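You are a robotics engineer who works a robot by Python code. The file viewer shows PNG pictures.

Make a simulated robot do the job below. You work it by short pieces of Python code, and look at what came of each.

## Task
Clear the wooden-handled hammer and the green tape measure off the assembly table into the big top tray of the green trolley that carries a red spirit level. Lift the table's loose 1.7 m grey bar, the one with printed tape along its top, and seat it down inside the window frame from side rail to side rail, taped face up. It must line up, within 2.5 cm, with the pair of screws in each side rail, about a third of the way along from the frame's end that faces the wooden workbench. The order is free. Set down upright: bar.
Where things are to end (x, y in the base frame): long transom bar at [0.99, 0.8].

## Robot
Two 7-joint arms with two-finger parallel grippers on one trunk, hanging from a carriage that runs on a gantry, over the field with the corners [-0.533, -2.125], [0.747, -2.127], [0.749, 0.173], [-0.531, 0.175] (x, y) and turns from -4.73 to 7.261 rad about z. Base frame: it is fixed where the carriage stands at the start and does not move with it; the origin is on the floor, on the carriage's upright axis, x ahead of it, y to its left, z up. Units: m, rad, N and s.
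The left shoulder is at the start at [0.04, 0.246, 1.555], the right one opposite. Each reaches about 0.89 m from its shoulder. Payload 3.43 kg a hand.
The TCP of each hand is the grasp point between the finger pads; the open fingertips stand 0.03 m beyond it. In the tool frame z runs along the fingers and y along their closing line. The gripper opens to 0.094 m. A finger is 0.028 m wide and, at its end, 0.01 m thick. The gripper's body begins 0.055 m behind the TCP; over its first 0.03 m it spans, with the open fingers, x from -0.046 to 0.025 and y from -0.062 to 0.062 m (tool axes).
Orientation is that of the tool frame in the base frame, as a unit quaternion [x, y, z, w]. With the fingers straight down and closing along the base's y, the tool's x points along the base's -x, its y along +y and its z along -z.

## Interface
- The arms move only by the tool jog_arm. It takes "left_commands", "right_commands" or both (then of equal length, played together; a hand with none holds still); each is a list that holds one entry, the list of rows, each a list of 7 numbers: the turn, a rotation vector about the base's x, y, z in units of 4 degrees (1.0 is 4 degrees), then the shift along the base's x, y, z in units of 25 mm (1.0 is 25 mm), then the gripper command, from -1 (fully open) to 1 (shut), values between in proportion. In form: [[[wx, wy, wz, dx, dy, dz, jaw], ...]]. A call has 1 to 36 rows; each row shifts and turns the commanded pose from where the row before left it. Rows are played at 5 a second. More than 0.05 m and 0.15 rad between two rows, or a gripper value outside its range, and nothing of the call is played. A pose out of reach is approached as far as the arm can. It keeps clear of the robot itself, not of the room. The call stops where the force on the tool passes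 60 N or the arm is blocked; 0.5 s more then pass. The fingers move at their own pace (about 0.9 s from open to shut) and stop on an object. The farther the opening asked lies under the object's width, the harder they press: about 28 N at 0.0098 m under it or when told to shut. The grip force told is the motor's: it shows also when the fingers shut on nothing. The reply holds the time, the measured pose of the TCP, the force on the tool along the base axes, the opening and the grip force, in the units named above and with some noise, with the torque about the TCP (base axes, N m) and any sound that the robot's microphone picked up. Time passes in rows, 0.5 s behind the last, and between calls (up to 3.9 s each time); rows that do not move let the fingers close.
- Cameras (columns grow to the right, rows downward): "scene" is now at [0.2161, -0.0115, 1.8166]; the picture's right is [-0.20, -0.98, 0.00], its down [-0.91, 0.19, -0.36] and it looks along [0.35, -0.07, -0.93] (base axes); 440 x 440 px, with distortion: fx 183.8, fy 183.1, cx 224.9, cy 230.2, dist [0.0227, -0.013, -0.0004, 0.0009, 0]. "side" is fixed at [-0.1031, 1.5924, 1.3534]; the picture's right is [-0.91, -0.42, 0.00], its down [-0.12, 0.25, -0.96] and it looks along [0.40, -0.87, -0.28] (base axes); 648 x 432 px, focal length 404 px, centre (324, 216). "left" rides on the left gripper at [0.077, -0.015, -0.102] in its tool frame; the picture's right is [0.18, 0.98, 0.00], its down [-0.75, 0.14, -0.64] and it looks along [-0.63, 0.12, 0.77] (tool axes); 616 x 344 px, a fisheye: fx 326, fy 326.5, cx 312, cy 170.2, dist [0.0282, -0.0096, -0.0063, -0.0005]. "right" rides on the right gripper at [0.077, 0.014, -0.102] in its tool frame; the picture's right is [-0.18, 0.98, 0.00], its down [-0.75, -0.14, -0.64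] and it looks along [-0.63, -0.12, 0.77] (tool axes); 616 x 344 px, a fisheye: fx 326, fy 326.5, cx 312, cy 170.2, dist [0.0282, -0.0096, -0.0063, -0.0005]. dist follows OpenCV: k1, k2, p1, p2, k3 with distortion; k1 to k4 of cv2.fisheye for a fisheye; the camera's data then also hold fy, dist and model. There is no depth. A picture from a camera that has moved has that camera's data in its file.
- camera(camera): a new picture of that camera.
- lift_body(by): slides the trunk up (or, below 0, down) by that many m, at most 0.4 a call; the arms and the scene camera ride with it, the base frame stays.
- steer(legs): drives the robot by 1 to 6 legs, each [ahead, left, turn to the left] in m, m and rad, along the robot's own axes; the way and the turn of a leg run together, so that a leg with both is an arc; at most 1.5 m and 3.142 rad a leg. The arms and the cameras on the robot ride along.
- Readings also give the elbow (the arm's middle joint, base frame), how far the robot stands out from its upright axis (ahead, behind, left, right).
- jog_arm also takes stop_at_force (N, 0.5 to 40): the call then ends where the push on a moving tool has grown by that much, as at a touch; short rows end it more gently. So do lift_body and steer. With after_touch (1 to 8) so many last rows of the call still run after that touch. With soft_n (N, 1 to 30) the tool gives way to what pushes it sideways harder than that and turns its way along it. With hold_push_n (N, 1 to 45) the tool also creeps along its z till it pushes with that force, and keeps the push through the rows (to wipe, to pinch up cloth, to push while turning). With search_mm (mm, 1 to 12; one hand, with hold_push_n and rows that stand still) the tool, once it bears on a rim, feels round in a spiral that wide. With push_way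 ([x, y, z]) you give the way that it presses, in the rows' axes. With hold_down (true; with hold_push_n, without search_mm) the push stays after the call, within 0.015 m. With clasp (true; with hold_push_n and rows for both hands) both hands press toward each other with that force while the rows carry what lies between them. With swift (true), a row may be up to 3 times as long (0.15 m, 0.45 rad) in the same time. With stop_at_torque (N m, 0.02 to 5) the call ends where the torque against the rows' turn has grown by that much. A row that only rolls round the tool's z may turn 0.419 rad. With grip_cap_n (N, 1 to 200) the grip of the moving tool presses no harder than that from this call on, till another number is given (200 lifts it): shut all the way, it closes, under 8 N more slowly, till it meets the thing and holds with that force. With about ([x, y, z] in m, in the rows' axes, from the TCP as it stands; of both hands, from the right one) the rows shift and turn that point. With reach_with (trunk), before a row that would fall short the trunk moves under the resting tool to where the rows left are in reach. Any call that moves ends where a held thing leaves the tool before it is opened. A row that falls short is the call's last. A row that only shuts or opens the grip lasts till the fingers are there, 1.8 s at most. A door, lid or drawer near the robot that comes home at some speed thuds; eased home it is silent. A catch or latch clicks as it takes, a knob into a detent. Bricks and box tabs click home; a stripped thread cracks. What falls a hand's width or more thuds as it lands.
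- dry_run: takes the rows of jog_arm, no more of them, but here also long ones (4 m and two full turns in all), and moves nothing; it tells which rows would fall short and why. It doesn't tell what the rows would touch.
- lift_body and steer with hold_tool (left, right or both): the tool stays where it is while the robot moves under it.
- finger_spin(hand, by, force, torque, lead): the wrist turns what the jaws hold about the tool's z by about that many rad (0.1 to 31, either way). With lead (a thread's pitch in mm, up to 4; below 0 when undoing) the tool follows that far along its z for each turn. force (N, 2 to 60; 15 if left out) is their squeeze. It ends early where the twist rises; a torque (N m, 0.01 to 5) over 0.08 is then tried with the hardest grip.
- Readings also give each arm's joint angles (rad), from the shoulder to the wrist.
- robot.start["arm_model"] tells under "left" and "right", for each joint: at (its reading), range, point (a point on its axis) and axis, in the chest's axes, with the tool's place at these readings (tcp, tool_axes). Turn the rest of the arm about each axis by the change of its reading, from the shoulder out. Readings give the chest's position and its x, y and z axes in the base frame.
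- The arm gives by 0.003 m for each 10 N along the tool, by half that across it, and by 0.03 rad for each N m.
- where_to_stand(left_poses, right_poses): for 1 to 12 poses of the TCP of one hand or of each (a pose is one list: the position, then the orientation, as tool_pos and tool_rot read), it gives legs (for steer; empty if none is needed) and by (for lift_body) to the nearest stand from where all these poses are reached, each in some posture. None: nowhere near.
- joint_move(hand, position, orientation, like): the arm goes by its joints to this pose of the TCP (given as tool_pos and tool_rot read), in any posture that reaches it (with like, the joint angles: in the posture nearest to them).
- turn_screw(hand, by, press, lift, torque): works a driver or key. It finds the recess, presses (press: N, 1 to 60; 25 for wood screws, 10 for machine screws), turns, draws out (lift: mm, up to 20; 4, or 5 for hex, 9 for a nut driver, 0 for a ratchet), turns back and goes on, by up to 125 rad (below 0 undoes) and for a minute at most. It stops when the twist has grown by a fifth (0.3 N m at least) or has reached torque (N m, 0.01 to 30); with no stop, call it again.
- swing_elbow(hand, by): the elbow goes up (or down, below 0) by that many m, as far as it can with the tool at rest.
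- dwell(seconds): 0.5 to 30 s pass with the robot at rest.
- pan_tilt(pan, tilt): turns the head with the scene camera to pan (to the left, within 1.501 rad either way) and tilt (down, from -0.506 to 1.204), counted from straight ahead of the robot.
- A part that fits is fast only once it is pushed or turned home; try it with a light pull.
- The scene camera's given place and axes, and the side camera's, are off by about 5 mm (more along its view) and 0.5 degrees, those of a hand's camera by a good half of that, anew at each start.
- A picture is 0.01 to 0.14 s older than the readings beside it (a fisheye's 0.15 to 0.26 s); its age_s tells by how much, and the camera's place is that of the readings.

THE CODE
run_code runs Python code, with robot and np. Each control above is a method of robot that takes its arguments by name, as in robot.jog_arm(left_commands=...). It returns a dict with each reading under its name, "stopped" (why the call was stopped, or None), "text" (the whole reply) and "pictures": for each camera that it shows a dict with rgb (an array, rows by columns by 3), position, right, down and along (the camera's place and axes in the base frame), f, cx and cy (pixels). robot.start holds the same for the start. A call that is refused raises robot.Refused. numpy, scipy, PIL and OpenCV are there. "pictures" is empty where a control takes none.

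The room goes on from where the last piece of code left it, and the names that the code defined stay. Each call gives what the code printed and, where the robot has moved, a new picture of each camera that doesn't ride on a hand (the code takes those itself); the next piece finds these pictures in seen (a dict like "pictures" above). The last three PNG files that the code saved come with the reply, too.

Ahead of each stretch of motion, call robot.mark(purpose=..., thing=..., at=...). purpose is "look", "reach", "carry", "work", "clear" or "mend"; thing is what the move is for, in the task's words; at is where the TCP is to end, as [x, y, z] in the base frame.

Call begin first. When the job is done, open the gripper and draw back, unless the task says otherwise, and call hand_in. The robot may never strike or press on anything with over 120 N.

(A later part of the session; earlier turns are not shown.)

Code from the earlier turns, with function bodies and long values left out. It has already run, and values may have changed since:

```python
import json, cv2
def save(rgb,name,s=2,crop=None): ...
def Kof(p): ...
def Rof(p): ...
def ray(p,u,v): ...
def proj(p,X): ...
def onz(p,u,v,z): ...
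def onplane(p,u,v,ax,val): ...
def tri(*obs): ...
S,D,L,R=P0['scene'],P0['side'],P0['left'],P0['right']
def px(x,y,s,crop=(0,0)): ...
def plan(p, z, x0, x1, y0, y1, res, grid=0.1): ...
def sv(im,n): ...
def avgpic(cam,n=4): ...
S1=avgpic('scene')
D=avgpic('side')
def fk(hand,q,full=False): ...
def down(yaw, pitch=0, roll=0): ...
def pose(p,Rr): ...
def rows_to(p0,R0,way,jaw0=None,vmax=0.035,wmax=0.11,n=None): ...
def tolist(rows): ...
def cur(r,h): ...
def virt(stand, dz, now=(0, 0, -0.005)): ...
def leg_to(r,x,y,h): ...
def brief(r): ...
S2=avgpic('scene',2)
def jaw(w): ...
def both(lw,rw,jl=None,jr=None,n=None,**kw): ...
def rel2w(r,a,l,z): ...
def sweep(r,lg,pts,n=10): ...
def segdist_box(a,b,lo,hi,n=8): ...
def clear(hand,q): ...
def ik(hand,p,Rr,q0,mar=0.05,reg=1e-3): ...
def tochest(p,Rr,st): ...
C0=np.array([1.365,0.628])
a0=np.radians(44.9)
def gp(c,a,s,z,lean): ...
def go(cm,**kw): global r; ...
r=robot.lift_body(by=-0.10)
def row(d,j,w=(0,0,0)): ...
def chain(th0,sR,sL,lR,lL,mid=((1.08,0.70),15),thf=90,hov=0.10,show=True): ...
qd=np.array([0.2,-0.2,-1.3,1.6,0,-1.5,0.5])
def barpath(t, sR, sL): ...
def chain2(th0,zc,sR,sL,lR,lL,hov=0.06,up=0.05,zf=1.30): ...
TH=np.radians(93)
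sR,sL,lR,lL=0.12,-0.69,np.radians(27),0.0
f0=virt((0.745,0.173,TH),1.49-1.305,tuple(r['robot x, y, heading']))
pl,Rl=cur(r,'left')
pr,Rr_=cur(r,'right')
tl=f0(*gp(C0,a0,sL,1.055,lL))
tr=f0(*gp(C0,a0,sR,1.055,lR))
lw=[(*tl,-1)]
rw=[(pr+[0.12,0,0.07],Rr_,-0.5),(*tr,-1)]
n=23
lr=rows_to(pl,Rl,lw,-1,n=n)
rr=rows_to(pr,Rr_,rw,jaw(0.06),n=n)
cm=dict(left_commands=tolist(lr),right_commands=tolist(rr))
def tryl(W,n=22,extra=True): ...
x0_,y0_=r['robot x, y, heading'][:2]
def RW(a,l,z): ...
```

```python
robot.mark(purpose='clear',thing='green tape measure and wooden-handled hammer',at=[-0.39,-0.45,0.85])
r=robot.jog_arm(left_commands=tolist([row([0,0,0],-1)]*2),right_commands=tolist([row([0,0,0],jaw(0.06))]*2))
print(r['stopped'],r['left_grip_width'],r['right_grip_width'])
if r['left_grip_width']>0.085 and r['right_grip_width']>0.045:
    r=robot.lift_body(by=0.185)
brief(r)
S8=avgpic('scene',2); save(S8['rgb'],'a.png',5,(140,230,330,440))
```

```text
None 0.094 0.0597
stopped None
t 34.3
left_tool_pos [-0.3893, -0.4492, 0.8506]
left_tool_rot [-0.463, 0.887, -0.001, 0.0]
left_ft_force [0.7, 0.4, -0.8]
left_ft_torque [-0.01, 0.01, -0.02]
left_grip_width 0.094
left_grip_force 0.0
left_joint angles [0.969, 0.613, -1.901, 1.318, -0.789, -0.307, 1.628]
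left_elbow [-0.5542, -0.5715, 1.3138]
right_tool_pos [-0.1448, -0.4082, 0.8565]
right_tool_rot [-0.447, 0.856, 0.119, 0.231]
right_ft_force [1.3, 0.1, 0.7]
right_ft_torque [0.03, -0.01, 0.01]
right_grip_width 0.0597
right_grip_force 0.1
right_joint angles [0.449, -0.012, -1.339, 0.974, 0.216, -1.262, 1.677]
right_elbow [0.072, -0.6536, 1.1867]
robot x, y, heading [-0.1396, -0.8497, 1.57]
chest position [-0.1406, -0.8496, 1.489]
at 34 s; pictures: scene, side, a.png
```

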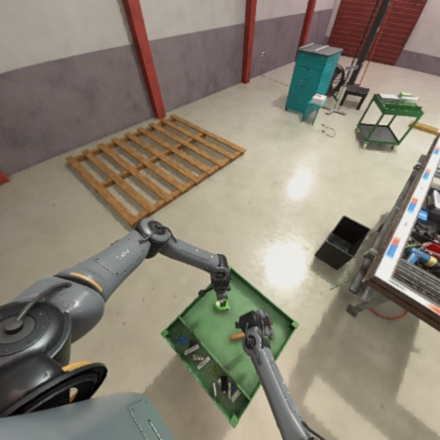

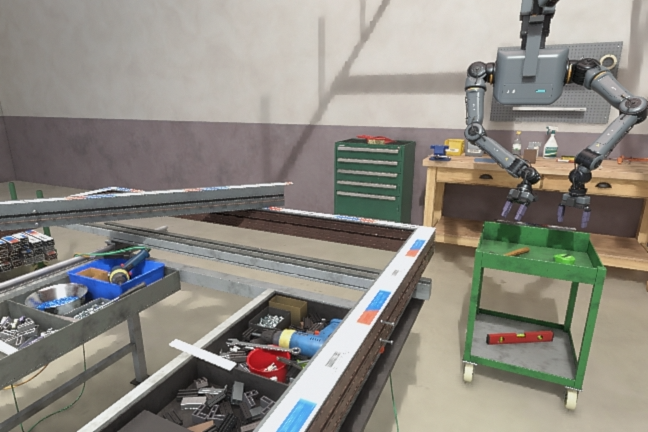

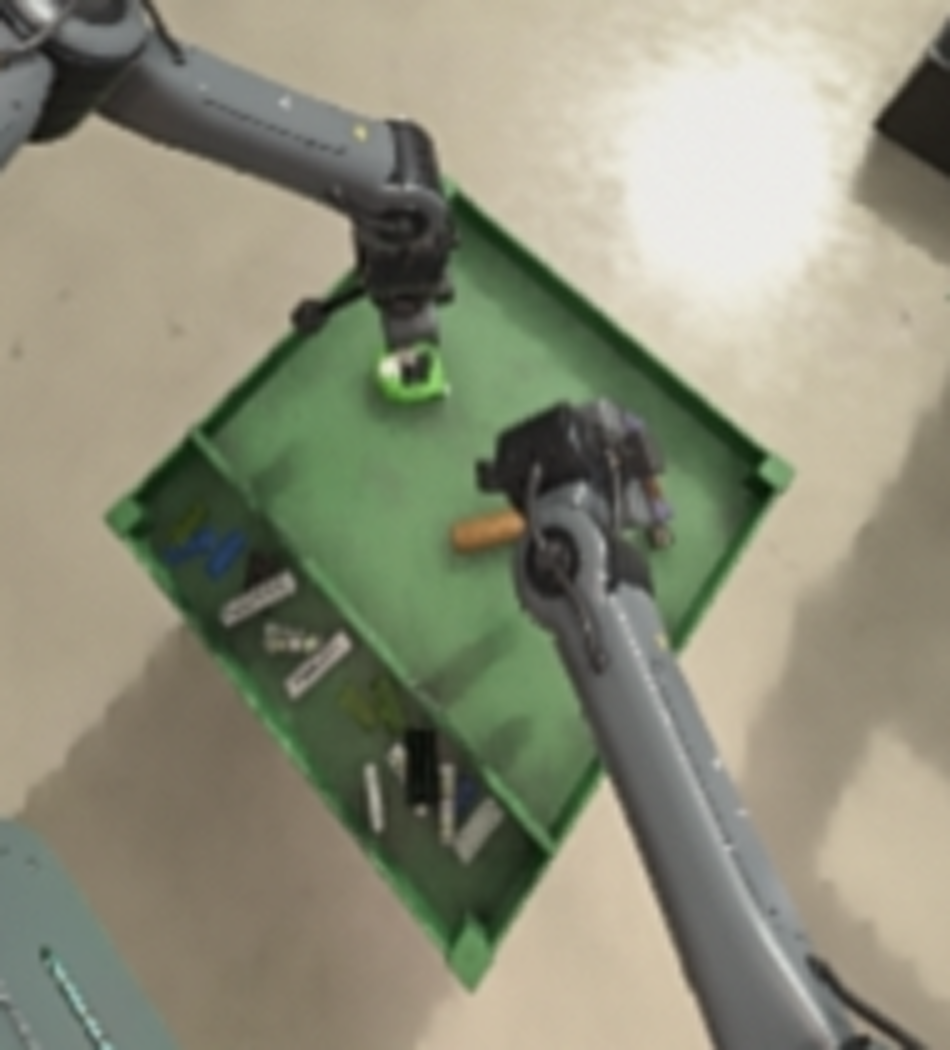

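```python
f0=virt((0.745,0.173,TH),0,tuple(r['robot x, y, heading']))
pl,Rl=cur(r,'left'); pr,Rr_=cur(r,'right')
tl=f0(*gp(C0,a0,sL,1.055,lL)); tr=f0(*gp(C0,a0,sR,1.055,lR))
lw=[(RW(0.09,0.16,0.92),down(0.8),-1),(RW(-0.03,0.0,0.98),down(0.75),-1),(*tl,-1)]
rw=[(pr+[0.2,0,0.08],Rr_,-0.6),(*tr,-1)]
cm=both(lw,rw,-1,jaw(0.06),n=22)
print([np.linalg.norm(np.array(v[0])[:,3:6],axis=1).max()*0.025 for v in cm.values()])
robot.mark(purpose='reach',thing='long transom bar',at=[float(x) for x in gp(C0,a0,sR,0.975,lR)[0]])
go(cm); brief(r)
lg=leg_to(r,0.745,0.173,TH); print(lg); print(sweep(r,lg,[r['left_tool_pos'],r['right_tool_pos'],r['left_elbow'],r['right_elbow']],5))
```

```text
[np.float64(0.043061762573379056), np.float64(0.04419208230206031)]
stopped None
t 39.6
left_tool_pos [-0.0097, -0.889, 1.0555]
left_tool_rot [-0.359, 0.933, 0.002, 0.001]
left_ft_force [0.3, -0.3, -0.8]
left_ft_torque [0.01, -0.03, 0.0]
left_grip_width 0.094
left_grip_force 0.0
left_joint angles [-0.36, -0.07, -1.354, 1.834, -1.005, -2.016, 1.464]
left_elbow [-0.335, -0.9207, 1.173]
right_tool_pos [0.5927, -0.3484, 1.0554]
right_tool_rot [-0.349, 0.908, 0.088, 0.217]
right_ft_force [0.2, -0.1, -0.2]
right_ft_torque [0.0, -0.03, 0.01]
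right_grip_width 0.0928
right_grip_force 0.0
right_joint angles [0.361, 0.74, 0.337, 0.911, -0.681, -0.96, 0.983]
right_elbow [0.3421, -0.6987, 1.2721]
robot x, y, heading [-0.1396, -0.8497, 1.57]
chest position [-0.141, -0.8494, 1.491]
[0.999673782533273, -0.9107773446394958, 0.053156204354726455]
[[-0.1396 -0.8497  1.57   -0.0097 -0.889   0.5927 -0.3484 -0.335  -0.9207
   0.3421 -0.6987]
 [ 0.0416 -0.6489  1.5806  0.172  -0.6869  0.7686 -0.1399 -0.153  -0.722
   0.5217 -0.4928]
 [ 0.2208 -0.4463  1.5913  0.3515 -0.4828  0.9422  0.0705  0.0269 -0.5214
   0.6991 -0.2851]
 [ 0.3977 -0.2417  1.6019  0.5288 -0.2768  1.1136  0.2827  0.2047 -0.3189
   0.8743 -0.0754]
 [ 0.5724 -0.0353  1.6125  0.7039 -0.069   1.2828  0.4967  0.3802 -0.1145
   1.0473  0.1361]
 [ 0.745   0.173   1.6232  0.8768  0.1407  1.4496  0.7125  0.5536  0.0917
   1.218   0.3494]]
at 40 s; pictures: scene, side
```

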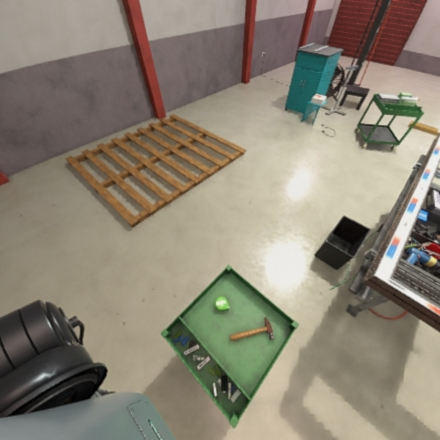

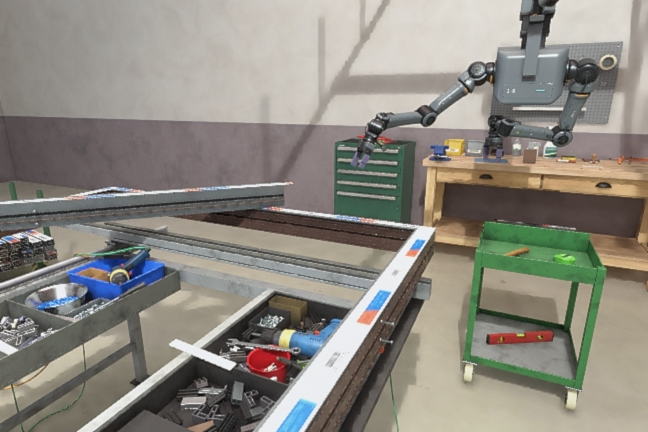

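```python
r=robot.steer(legs=[lg]); print(r['text'])
robot.mark(purpose='look',thing='long transom bar',at=r['right_tool_pos'])
r=robot.pan_tilt(pan=-0.75,tilt=1.0)
S9=avgpic('scene',3); L9=avgpic('left',2); R9=avgpic('right',2); D9=avgpic('side',3)
save(S9['rgb'],'a.png',3);save(L9['rgb'],'l.png',2);save(R9['rgb'],'r.png',2)
```

```text
t: 46.7
left_tool_pos: [0.8805, 0.131, 1.0556]
left_tool_rot: [-0.376, 0.927, 0.003, 0.0]
left_ft_force: [-0.4, -0.7, -0.7]
left_ft_torque: [-0.03, 0.01, -0.03]
left_grip_width: 0.094
left_grip_force: 0.0
left_joint angles: [-0.36, -0.068, -1.354, 1.834, -1.005, -2.016, 1.464]
left_elbow: [0.558, 0.091, 1.1741]
right_tool_pos: [1.461, 0.693, 1.0555]
right_tool_rot: [-0.364, 0.901, 0.092, 0.215]
right_ft_force: [0.4, 0.0, 0.3]
right_ft_torque: [-0.03, 0.02, 0.03]
right_grip_width: 0.0928
right_grip_force: 0.1
right_joint angles: [0.361, 0.74, 0.337, 0.913, -0.679, -0.96, 0.983]
right_elbow: [1.2247, 0.335, 1.2729]
trunk travel left (down, up): [-0.644, 0.137]
robot x, y, heading: [0.7467, 0.1671, 1.603]
stands out: [0.563, 0.144, 0.307, 0.788]
chest position: [0.7467, 0.1654, 1.4921]
chest axes: [[-0.0326, 0.9995, 0.0], [-0.9995, -0.0326, -0.0001], [-0.0001, 0.0, 1.0]]
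head pan, tilt: [0.75, 0.951]
at 49 s; pictures: scene, side, a.png, l.png, r.png
```

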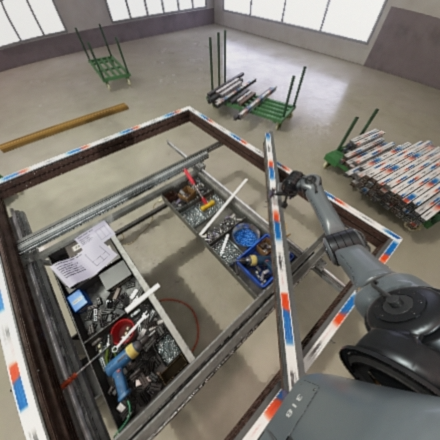

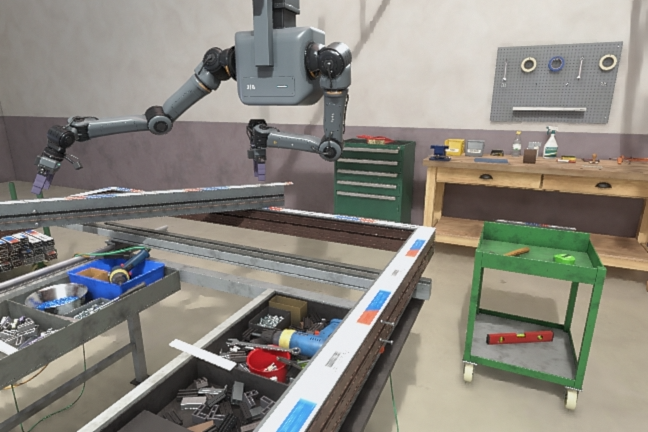

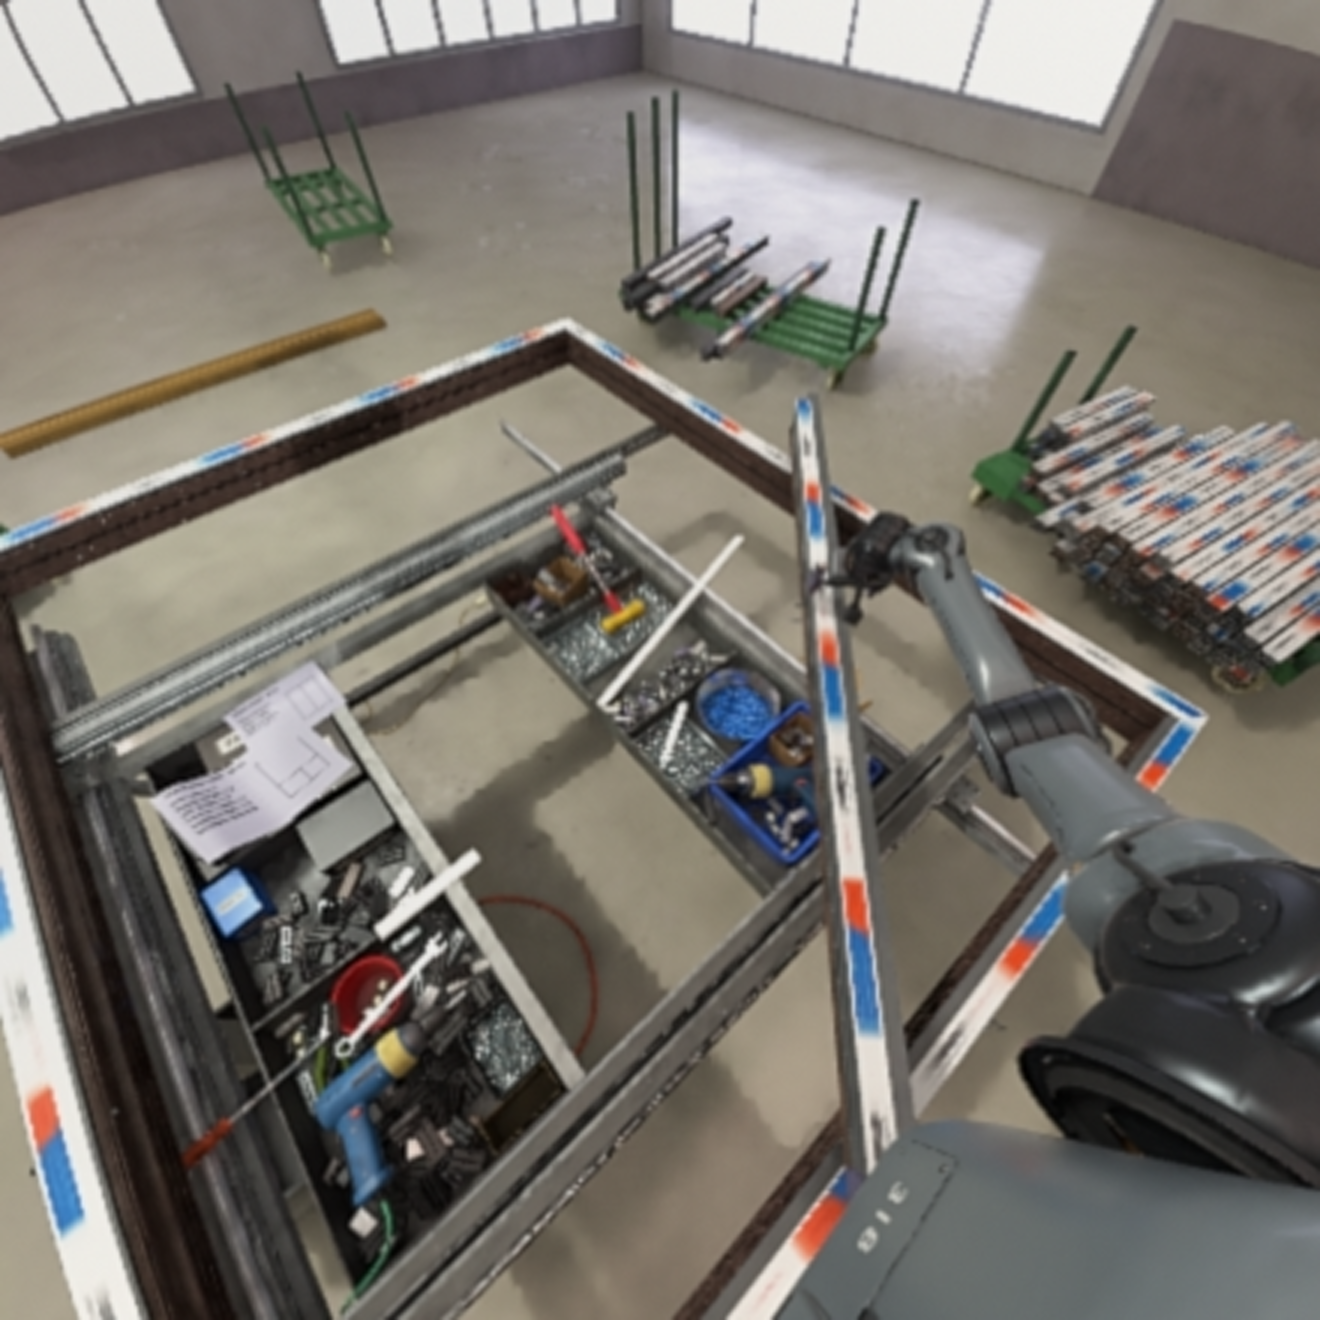

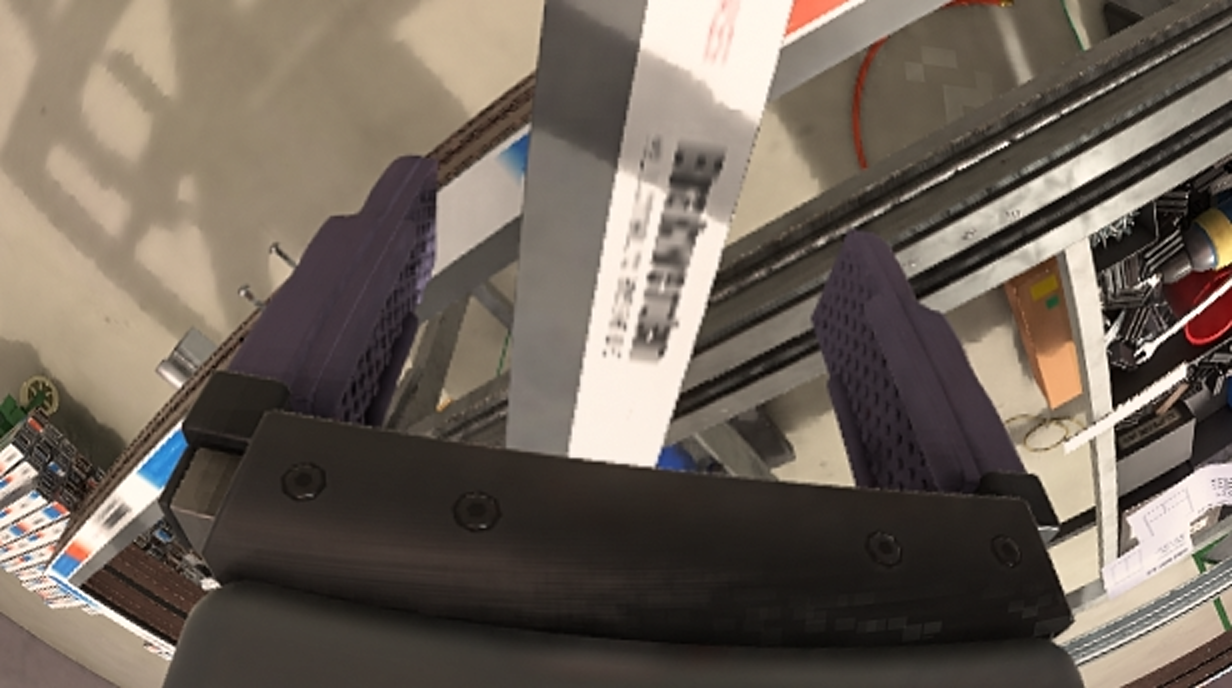

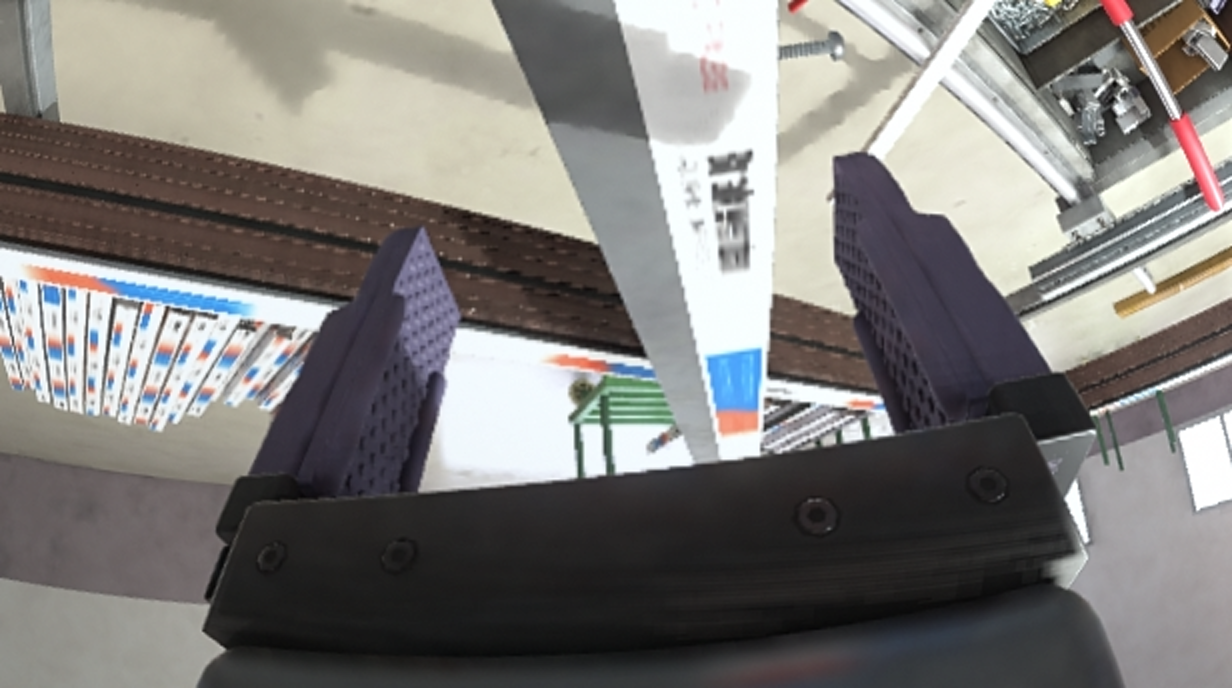

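```python
def barview(p,z,c,a,s0,s1,w,res,grid=0.02):
    ss=np.arange(s0,s1,res); ts=np.arange(w,-w,-res); Sg,Tg=np.meshgrid(ss,ts)
    pts=np.stack([c[0]+Sg.ravel()*np.cos(a)-Tg.ravel()*np.sin(a),c[1]+Sg.ravel()*np.sin(a)+Tg.ravel()*np.cos(a),np.full(Sg.size,z)],1)
    uv=proj(p,pts).astype(np.float32)
    cc=(pts-p['position'])@np.array(p['along'])/np.linalg.norm(pts-p['position'],axis=1); uv[cc<(0 if p.get('model')=='fisheye' else 0.45)]=-10
    im=np.ascontiguousarray(cv2.remap(p['rgb'],uv[:,0].reshape(Sg.shape),uv[:,1].reshape(Sg.shape),cv2.INTER_CUBIC)); ov=im.copy()
    gs=np.arange(np.ceil(s0/grid)*grid,s1,grid); gt=np.arange(-np.floor(w/grid)*grid,w,grid)
    for g in gs: u_=int(round((g-s0)/res)); cv2.line(ov,(u_,0),(u_,im.shape[0]),(255,255,0),1)
    for g in gt: v_=int(round((w-g)/res)); cv2.line(ov,(0,v_),(im.shape[1],v_),(255,255,0),1)
    im=cv2.addWeighted(im,0.7,ov,0.3,0)
    for g in gs: cv2.putText(im,'%.2f'%g,(int((g-s0)/res)+2,12),0,0.4,(255,0,255),1)
    for g in gt: cv2.putText(im,'%.2f'%g,(2,int((w-g)/res)-2),0,0.4,(255,0,255),1)
    return im
sv(np.vstack([barview(R9,0.99,C0,a0,0.0,0.5,0.08,0.0004),barview(L9,0.99,C0,a0,-0.85,-0.35,0.08,0.0004)]),'a.png')
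sv(np.vstack([barview(p,0.99,C0,a0,-0.95,0.95,0.1,0.0012,0.1) for p in (S,S1,S2,S9,D9)]),'b.png')
save(D9['rgb'],'c.png',8,(0,150,130,260))
```

```text
at 49 s; pictures: a.png, b.png, c.png
```

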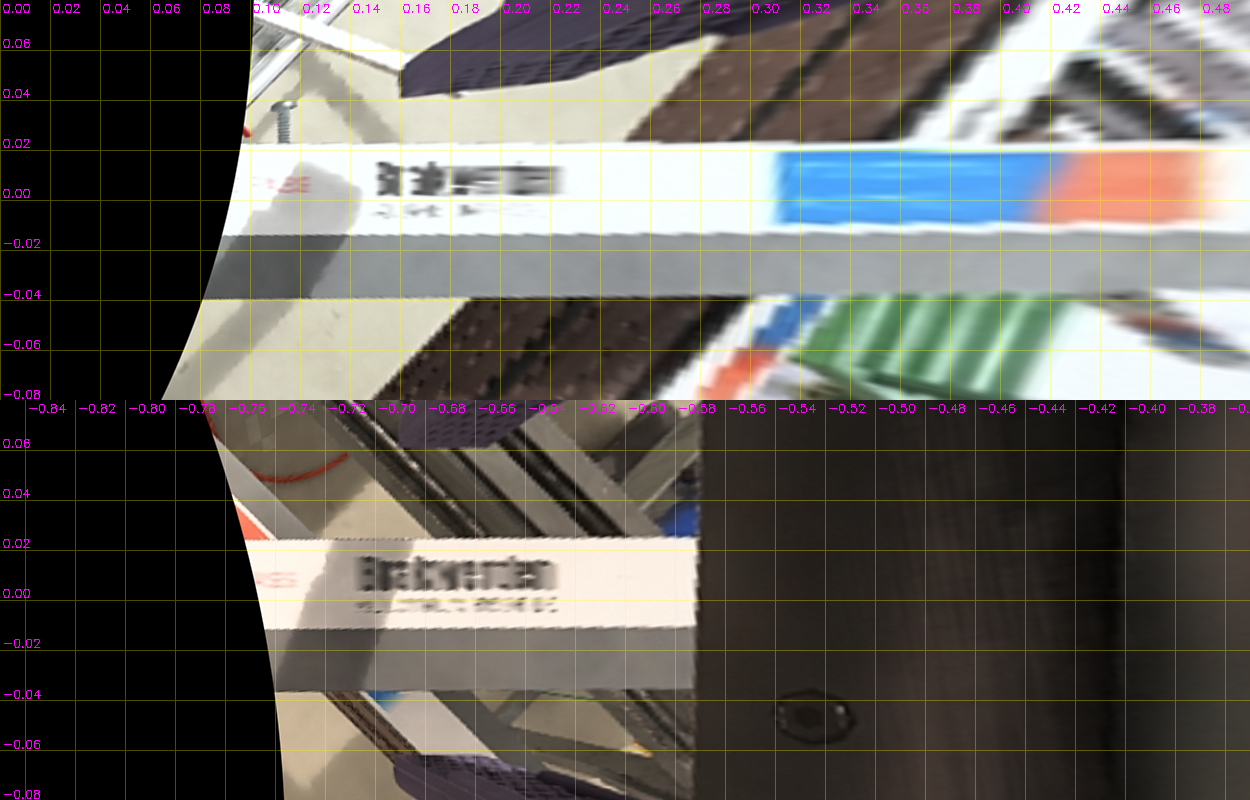

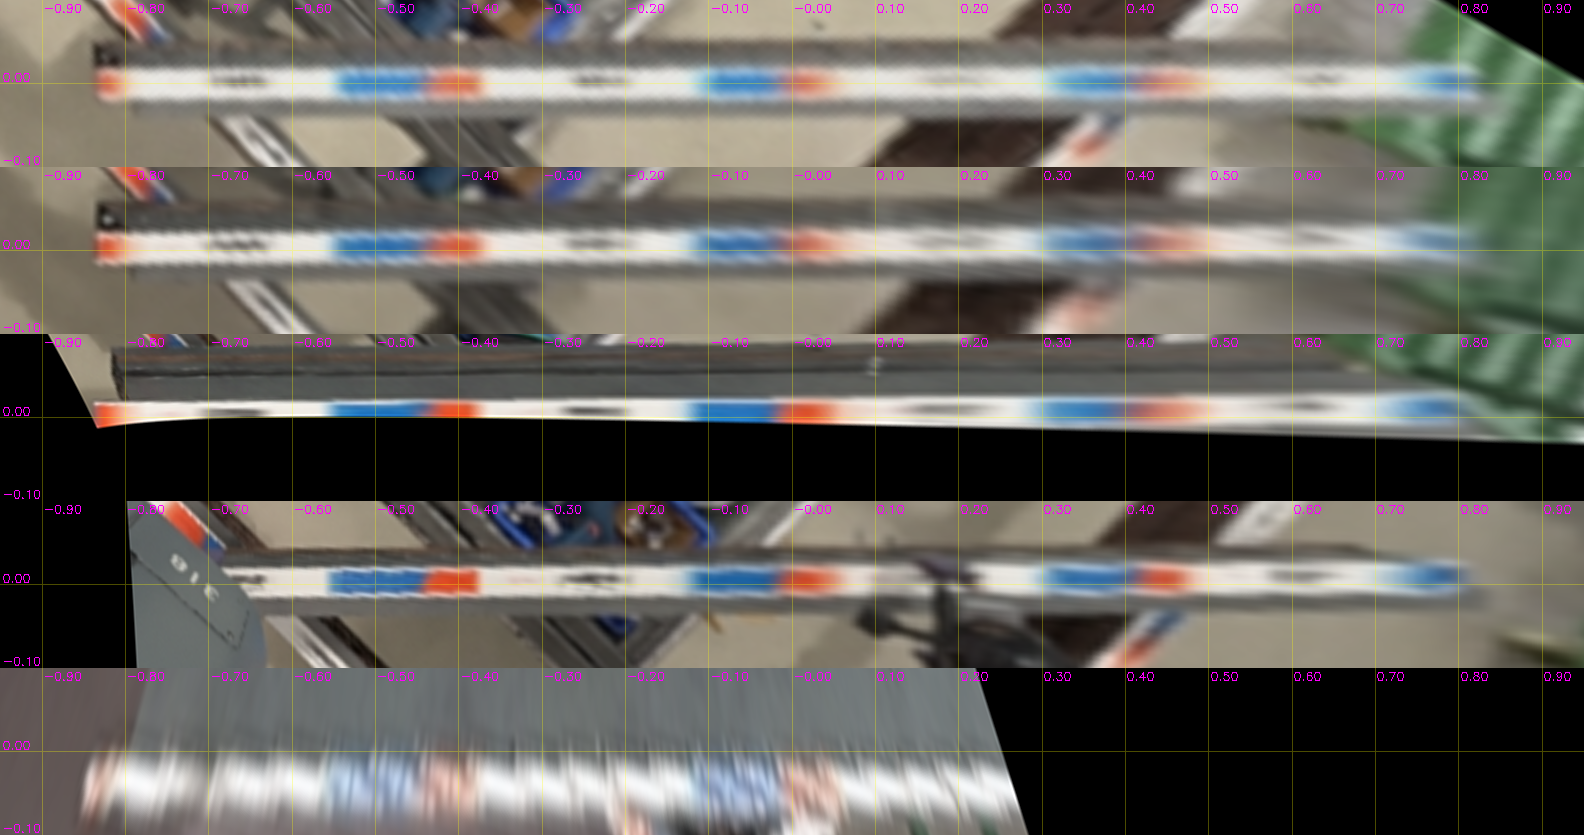

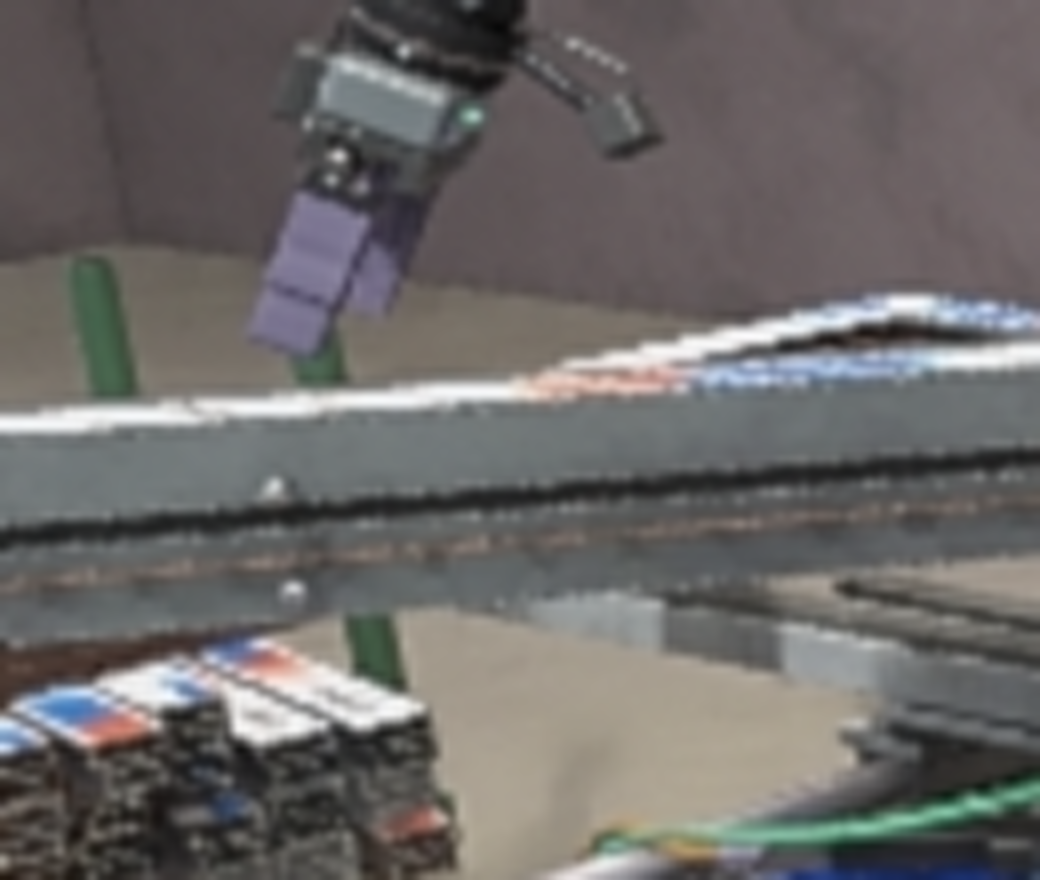

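```python
def tobar(X,c=C0,a=a0):
    d=np.array(X[:2])-c; return np.array([d[0]*np.cos(a)+d[1]*np.sin(a),-d[0]*np.sin(a)+d[1]*np.cos(a),X[2]])
def ont(p,u_,v_,t,c=C0,a=a0):
    o,d=ray(p,u_,v_); nrm=np.array([-np.sin(a),np.cos(a),0]); k=(t-(o-np.r_[c,0])@nrm)/(d@nrm); return tobar(o+k*d,c,a)
X,e=tri((R9,*px(836,45,2)),(D9,*px(275,488,8,(0,150)))); print('upper screw head',tobar(X),e)
X,e=tri((R9,*px(830,195,2)),(D9,*px(292,592,8,(0,150)))); print('lower screw head',tobar(X),e)
for u_,vt,vg,vb in ((20,435,540,642),(500,405,505,608),(1000,372,466,560)):
    print([ont(D9,*px(u_,v_,8,(0,150)),0.023) for v_ in (vt,vg,vb)])
for u_,vt,vg,vb in ((975,152,212,275),(600,177,240,310)):
    print([ont(D,*px(u_,v_,6,(120,160)),0.023) for v_ in (vt,vg,vb)])
print('lip tip',ont(D,*px(1035,138,6,(120,160)),-0.013),ont(D,*px(1015,148,6,(120,160)),0.023))
# fingertips of the right hand as the side camera sees them
pR_,RR_=cur(r,'right'); 
print(proj(D9,[pR_+RR_.apply([sx*0.014,0.056,0.03]) for sx in(-1,1)]),px(248,335,8,(0,150)),px(315,357,8,(0,150)))
# end rail screws
print(onplane(L9,*px(275,248,2),2,0.875),onplane(L9,*px(243,292,2),2,0.828))
print('tcp in bar frame',tobar(r['left_tool_pos']),tobar(r['right_tool_pos']))
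```

```text
upper screw head [0.1363 0.0463 0.9695] [0.0026, 0.0026]
lower screw head [0.1618 0.0445 0.9555] [0.0396, 0.0396]
[array([0.2357, 0.023 , 0.9988]), array([0.2444, 0.023 , 0.9512]), array([0.2529, 0.023 , 0.9043])]
[array([0.0514, 0.023 , 0.997 ]), array([0.0588, 0.023 , 0.9497]), array([0.0664, 0.023 , 0.9003])]
[array([-0.1581,  0.023 ,  0.9957]), array([-0.1524,  0.023 ,  0.9492]), array([-0.1465,  0.023 ,  0.902 ])]
[array([-0.7844,  0.023 ,  0.9953]), array([-0.7831,  0.023 ,  0.9505]), array([-0.7817,  0.023 ,  0.9028])]
[array([-0.5172,  0.023 ,  0.9966]), array([-0.514 ,  0.023 ,  0.9519]), array([-0.5105,  0.023 ,  0.9015])]
lip tip [-0.84   -0.013   0.9951] [-0.8146  0.023   0.9962]
[[ 30.5459 192.4286]
 [ 39.3786 195.3874]] (30.5625, 191.4375) (38.9375, 194.1875)
[1.0876 0.0945 0.875 ] [1.1809 0.1049 0.828 ]
tcp in bar frame [-0.6939 -0.01    1.0555] [ 0.1139 -0.0216  1.0554]
at 49 s; pictures: none, as the robot has not moved
```

```python
print('post tops',tri((S9,*px(1070,352,3)),(S,*px(237,97,3)),(S1,*px(968,324,3))),tri((S9,*px(1131,328,3)),(S,*px(262,50,3)),(S1,*px(1013,306,3))))
ub=np.array([np.cos(a0),np.sin(a0)]); nb=np.array([-np.sin(a0),np.cos(a0)])
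C1=C0-0.008*ub-0.0105*nb; sR=0.096; sL=-0.685; zg=0.984
CF=np.array([0.99,0.802])
def barpath2(t,pw,C_=None,a_=None,CF_=None):
    C_=C1 if C_ is None else C_; a_=a0 if a_ is None else a_; CF_=CF if CF_ is None else CF_
    pR0=C_+sR*np.array([np.cos(a_),np.sin(a_)]); pR1=CF_+[sR,0]; a=a_*(1-t)
    pR=pR0+(pR1-pR0)*np.array([t**pw,t]); return pR-sR*np.array([np.cos(a),np.sin(a)]),a
def rows_from(p,Rr,W,j):
    rows=[]
    for p1,R1 in W: rows.append(row(p1-p,j,(R1*Rr.inv()).as_rotvec())); p,Rr=p1,R1
    return rows
def chain3(pw,up0,up1):
    out={}
    for h,s,l in (('left',sL,lL),('right',sR,lR)):
        W=[gp(C1,a0,s,z_,l) for z_ in (1.02,zg,zg+up0/2,zg+up0)]
        W+=[gp(*barpath2(t,pw),s,zg+up0+(up1-up0)*t,l) for t in np.linspace(0,1,31)[1:]]
        out[h+'_commands']=tolist(rows_from(*cur(r,h),W,-1))
    return robot.dry_run(**out)['text']
for a in [(1,0.04,0.04),(1.5,0.04,0.04),(2,0.04,0.04),(1.5,0.04,0.08),(2,0.04,0.08),(2,0.0,0.04),(1.5,0.0,0.04)]: print(a,chain3(*a),'\n')
```

```text
post tops (array([3.5056, 1.1057, 0.6323]), [0.0056, 0.0114, 0.0071]) (array([3.8885, 1.0392, 0.6294]), [0.0048, 0.0118, 0.0076])
(1, 0.04, 0.04) every row is in reach 

(1.5, 0.04, 0.04) left hand would fall short: row 15, 16, 17, 18, 19, 20, 21, 22, 23, 24, 25, 26, 27, 28, 29, 30, 31, 32, 33, 34 (row 15: the arm would meet the robot's body; short by 0.017 m and 0.017 rad; another posture of the arm reaches the last pose; with reach_with the robot looks for a place from which the rows are in reach) 

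(2, 0.04, 0.04) left hand would fall short: row 14, 15, 16, 17, 18, 19, 20, 21, 22, 23, 24, 25, 26, 27, 28, 29, 30, 31, 32, 33, 34 (row 14: the arm would meet the robot's body; short by 0.018 m and 0.017 rad; another posture of the arm reaches the last pose; with reach_with the robot looks for a place from which the rows are in reach) 

(1.5, 0.04, 0.08) left hand would fall short: row 13, 14, 15, 16, 17, 18, 19, 20, 21, 22, 23, 24, 25, 26, 27, 28, 29, 30, 31, 32, 33, 34 (row 13: the arm would meet the robot's body; short by 0.01 m and 0.0 rad; another posture of the arm reaches the last pose; with reach_with the robot looks for a place from which the rows are in reach) 

(2, 0.04, 0.08) left hand would fall short: row 13, 14, 15, 16, 17, 18, 19, 20, 21, 22, 23, 24, 25, 26, 27, 28, 29, 30, 31, 32, 33, 34 (row 13: the arm would meet the robot's body; short by 0.008 m and 0.0 rad; another posture of the arm reaches the last pose; with reach_with the robot looks for a place from which the rows are in reach) 

(2, 0.0, 0.04) every row is in reach 

(1.5, 0.0, 0.04) every row is in reach
at 49 s; pictures: scene, side
```

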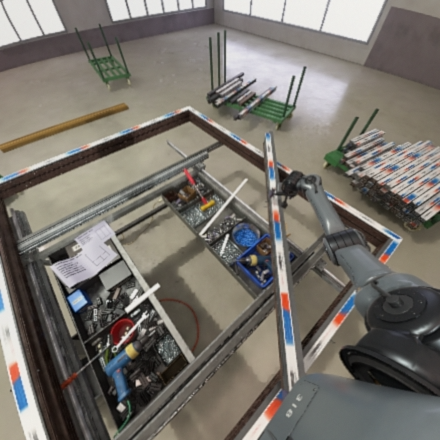

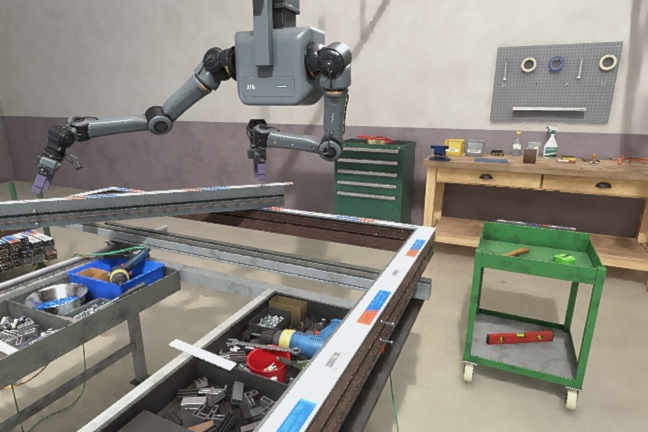

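```python
robot.mark(purpose='reach',thing='long transom bar',at=[float(x) for x in gp(C1,a0,sR,zg,lR)[0]])
lw=[(*gp(C1,a0,sL,1.025,lL),-1),(*gp(C1,a0,sL,zg,lL),-1)]
rw=[(*gp(C1,a0,sR+0.002,1.025,lR),-1),(*gp(C1,a0,sR,zg,lR),-1)]
go(both(lw,rw,-1,-1,n=8)); brief(r)
L10=avgpic('left',2); R10=avgpic('right',2); D10=avgpic('side',3)
save(L10['rgb'],'l.png',1.5);save(R10['rgb'],'r.png',1.5); save(D10['rgb'],'c.png',4,(0,110,330,260))
```

```text
stopped None
t 50.7
left_tool_pos [0.8797, 0.1306, 0.9828]
left_tool_rot [-0.38, 0.925, 0.0, 0.002]
left_ft_force [-0.5, -0.4, -0.5]
left_ft_torque [0.0, 0.01, 0.0]
left_grip_width 0.094
left_grip_force 0.1
left_joint angles [-0.157, -0.042, -1.47, 1.656, -1.0, -1.765, 1.635]
left_elbow [0.5459, 0.1485, 1.16]
right_tool_pos [1.4339, 0.684, 0.9846]
right_tool_rot [-0.373, 0.898, 0.089, 0.217]
right_ft_force [-0.2, 0.4, 0.0]
right_ft_torque [-0.02, 0.02, 0.03]
right_grip_width 0.0928
right_grip_force 0.1
right_joint angles [0.298, 0.686, 0.239, 0.864, -0.529, -0.84, 0.941]
right_elbow [1.2104, 0.3254, 1.2528]
robot x, y, heading [0.7467, 0.1672, 1.603]
chest position [0.7467, 0.1655, 1.4921]
at 51 s; pictures: scene, side, l.png, r.png, c.png
```

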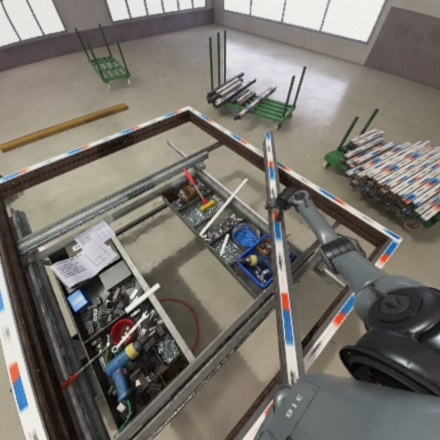

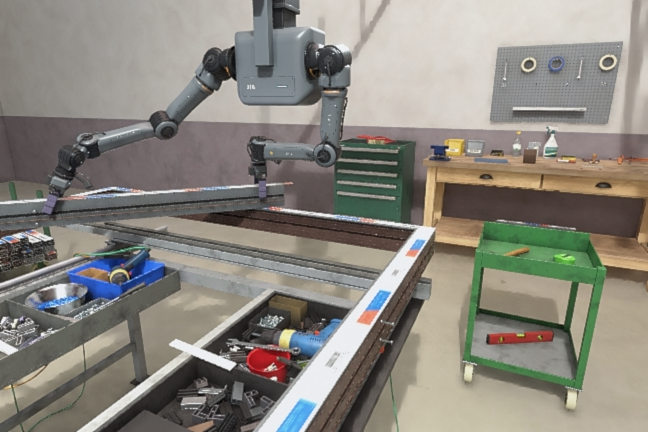

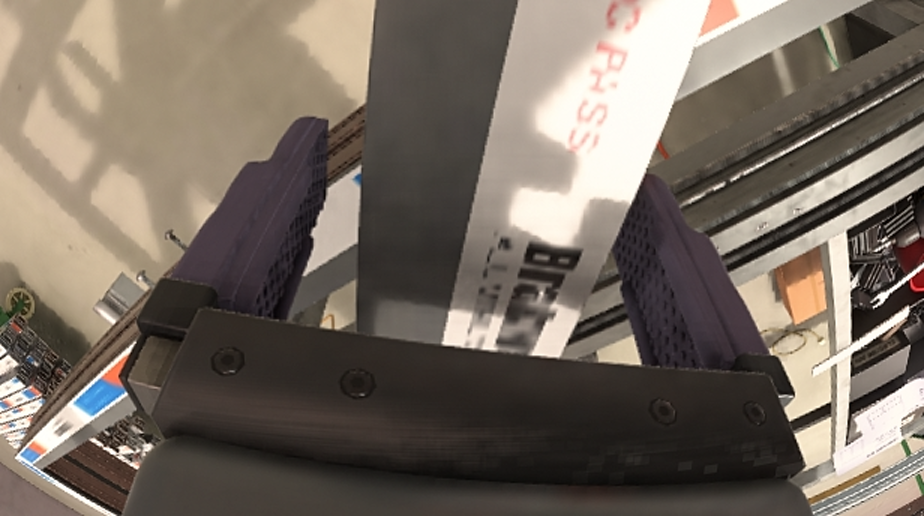

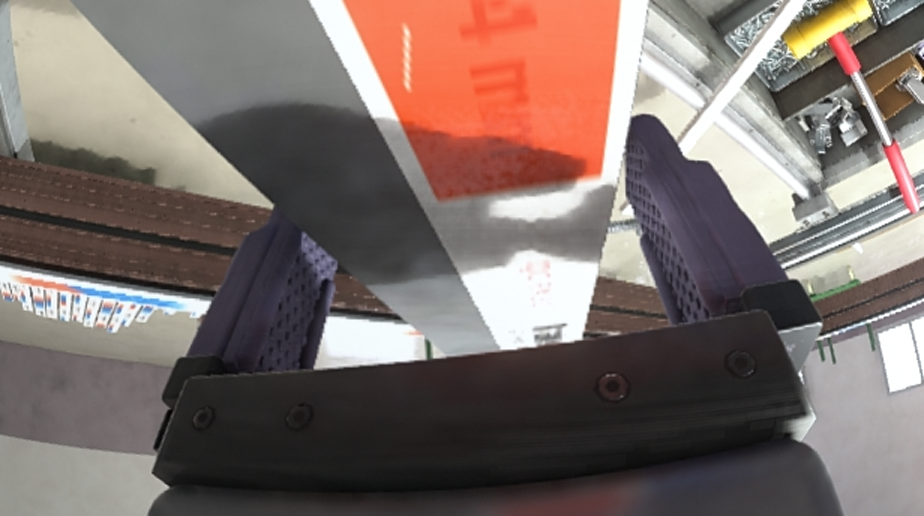

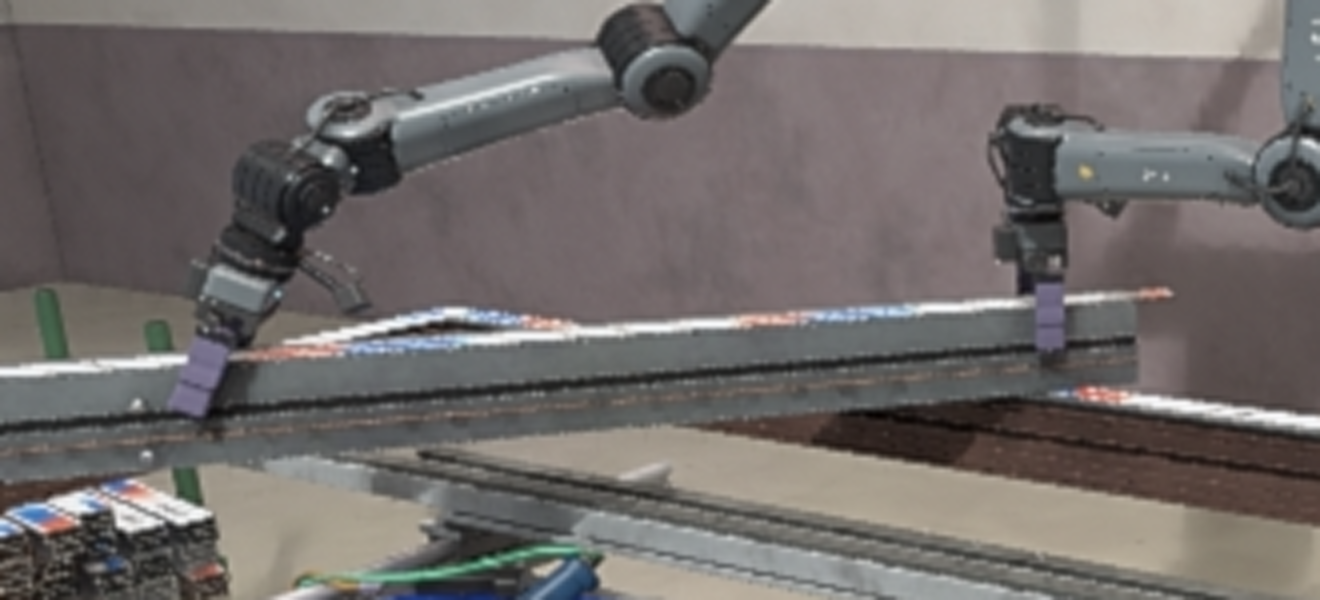

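```python
r=robot.jog_arm(left_commands=tolist([row([0,0,0],1)]*4),right_commands=tolist([row([0,0,0],1)]*4)); brief(r)
G0=r
def chain4(pw,up0,up1,n=30):
    out={}
    for h,s,l in (('left',sL,lL),('right',sR,lR)):
        W=[gp(C1,a0,s,z_,l) for z_ in (zg+up0/2,zg+up0)]
        W+=[gp(*barpath2(t,pw),s,zg+up0+(up1-up0)*t,l) for t in np.linspace(0,1,n+1)[1:]]
        out[h+'_commands']=tolist(rows_from(*cur(r,h),W,1))
    return robot.dry_run(**out)['text']
for a in [(0.8,0.04,0.04),(1,0.04,0.04),(1.2,0.04,0.04),(1,0.03,0.05),(0.8,0.0,0.04),(1,0.0,0.04),(1.5,0.0,0.04),(1,0.0,0.0),(1,0.0,0.08)]: print(a,chain4(*a)[:330],'\n')
```

```text
stopped None
t 52.2
left_tool_pos [0.8801, 0.1304, 0.9838]
left_tool_rot [-0.38, 0.925, 0.0, 0.003]
left_ft_force [0.5, -1.4, -0.2]
left_ft_torque [-0.09, -0.16, 0.01]
left_grip_width 0.0625
left_grip_force 27.5
left_joint angles [-0.157, -0.044, -1.471, 1.655, -1.0, -1.765, 1.637]
left_elbow [0.5458, 0.1477, 1.1586]
right_tool_pos [1.4335, 0.6841, 0.9846]
right_tool_rot [-0.373, 0.898, 0.091, 0.217]
right_ft_force [-2.1, 1.3, 0.6]
right_ft_torque [0.03, 0.29, 0.09]
right_grip_width 0.0624
right_grip_force 27.9
right_joint angles [0.297, 0.686, 0.241, 0.864, -0.531, -0.838, 0.941]
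right_elbow [1.2104, 0.3254, 1.2528]
robot x, y, heading [0.7467, 0.1672, 1.603]
chest position [0.7466, 0.1656, 1.4921]
(0.8, 0.04, 0.04) every row is in reach 

(1, 0.04, 0.04) every row is in reach 

(1.2, 0.04, 0.04) every row is in reach 

(1, 0.03, 0.05) every row is in reach 

(0.8, 0.0, 0.04) every row is in reach 

(1, 0.0, 0.04) every row is in reach 

(1.5, 0.0, 0.04) every row is in reach 

(1, 0.0, 0.0) left hand would fall short: row 32 (row 32: the arm is stretched; short by 0.008 m and 0.0 rad; the last pose is in reach with the trunk moved by -0.05 m; with reach_with the robot looks for a place from which the rows are in reach) 

(1, 0.0, 0.08) every row is in reach
at 52 s; pictures: scene, side
```

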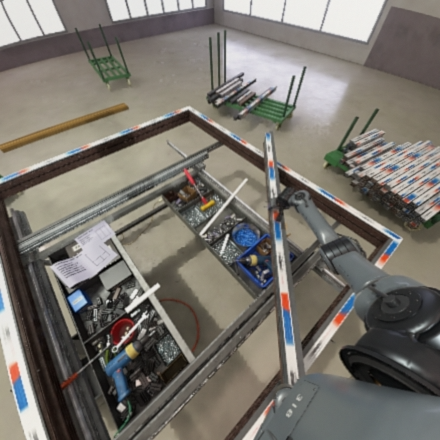

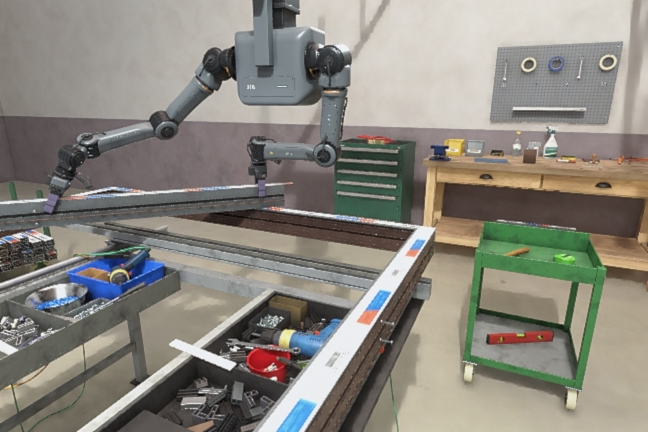

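```python
robot.mark(purpose='carry',thing='long transom bar',at=[0.99+sR,0.802,0.89])
prof=np.array([0.05,0.1,0.15,0.2,0.22,0.18,0.1,0,0]); 
cm=dict(left_commands=tolist([row([0,0,0.04*k],1) for k in prof]),right_commands=tolist([row([0,0,0.044*k],1) for k in prof]))
go(cm); brief(r)
L11=avgpic('left',2); R11=avgpic('right',2); D11=avgpic('side',3)
save(L11['rgb'],'l.png',1.5);save(R11['rgb'],'r.png',1.5); save(D11['rgb'],'c.png',4,(0,110,330,260))
```

```text
stopped None
t 54.3
left_tool_pos [0.8763, 0.1269, 1.0215]
left_tool_rot [-0.38, 0.925, -0.002, 0.003]
left_ft_force [-6.2, -6.7, -2.8]
left_ft_torque [0.02, -0.26, 0.08]
left_grip_width 0.0625
left_grip_force 28.0
left_joint angles [-0.283, -0.049, -1.382, 1.759, -1.033, -1.902, 1.557]
left_elbow [0.5487, 0.1084, 1.1671]
right_tool_pos [1.4326, 0.6798, 1.0218]
right_tool_rot [-0.372, 0.899, 0.086, 0.215]
right_ft_force [6.7, 8.2, -20.0]
right_ft_torque [-0.01, -0.07, -0.08]
right_grip_width 0.0624
right_grip_force 27.8
right_joint angles [0.264, 0.695, 0.328, 0.997, -0.642, -0.953, 1.005]
right_elbow [1.2134, 0.3155, 1.2529]
robot x, y, heading [0.7467, 0.1672, 1.603]
chest position [0.7476, 0.1649, 1.4912]
at 54 s; pictures: scene, side, l.png, r.png, c.png
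```

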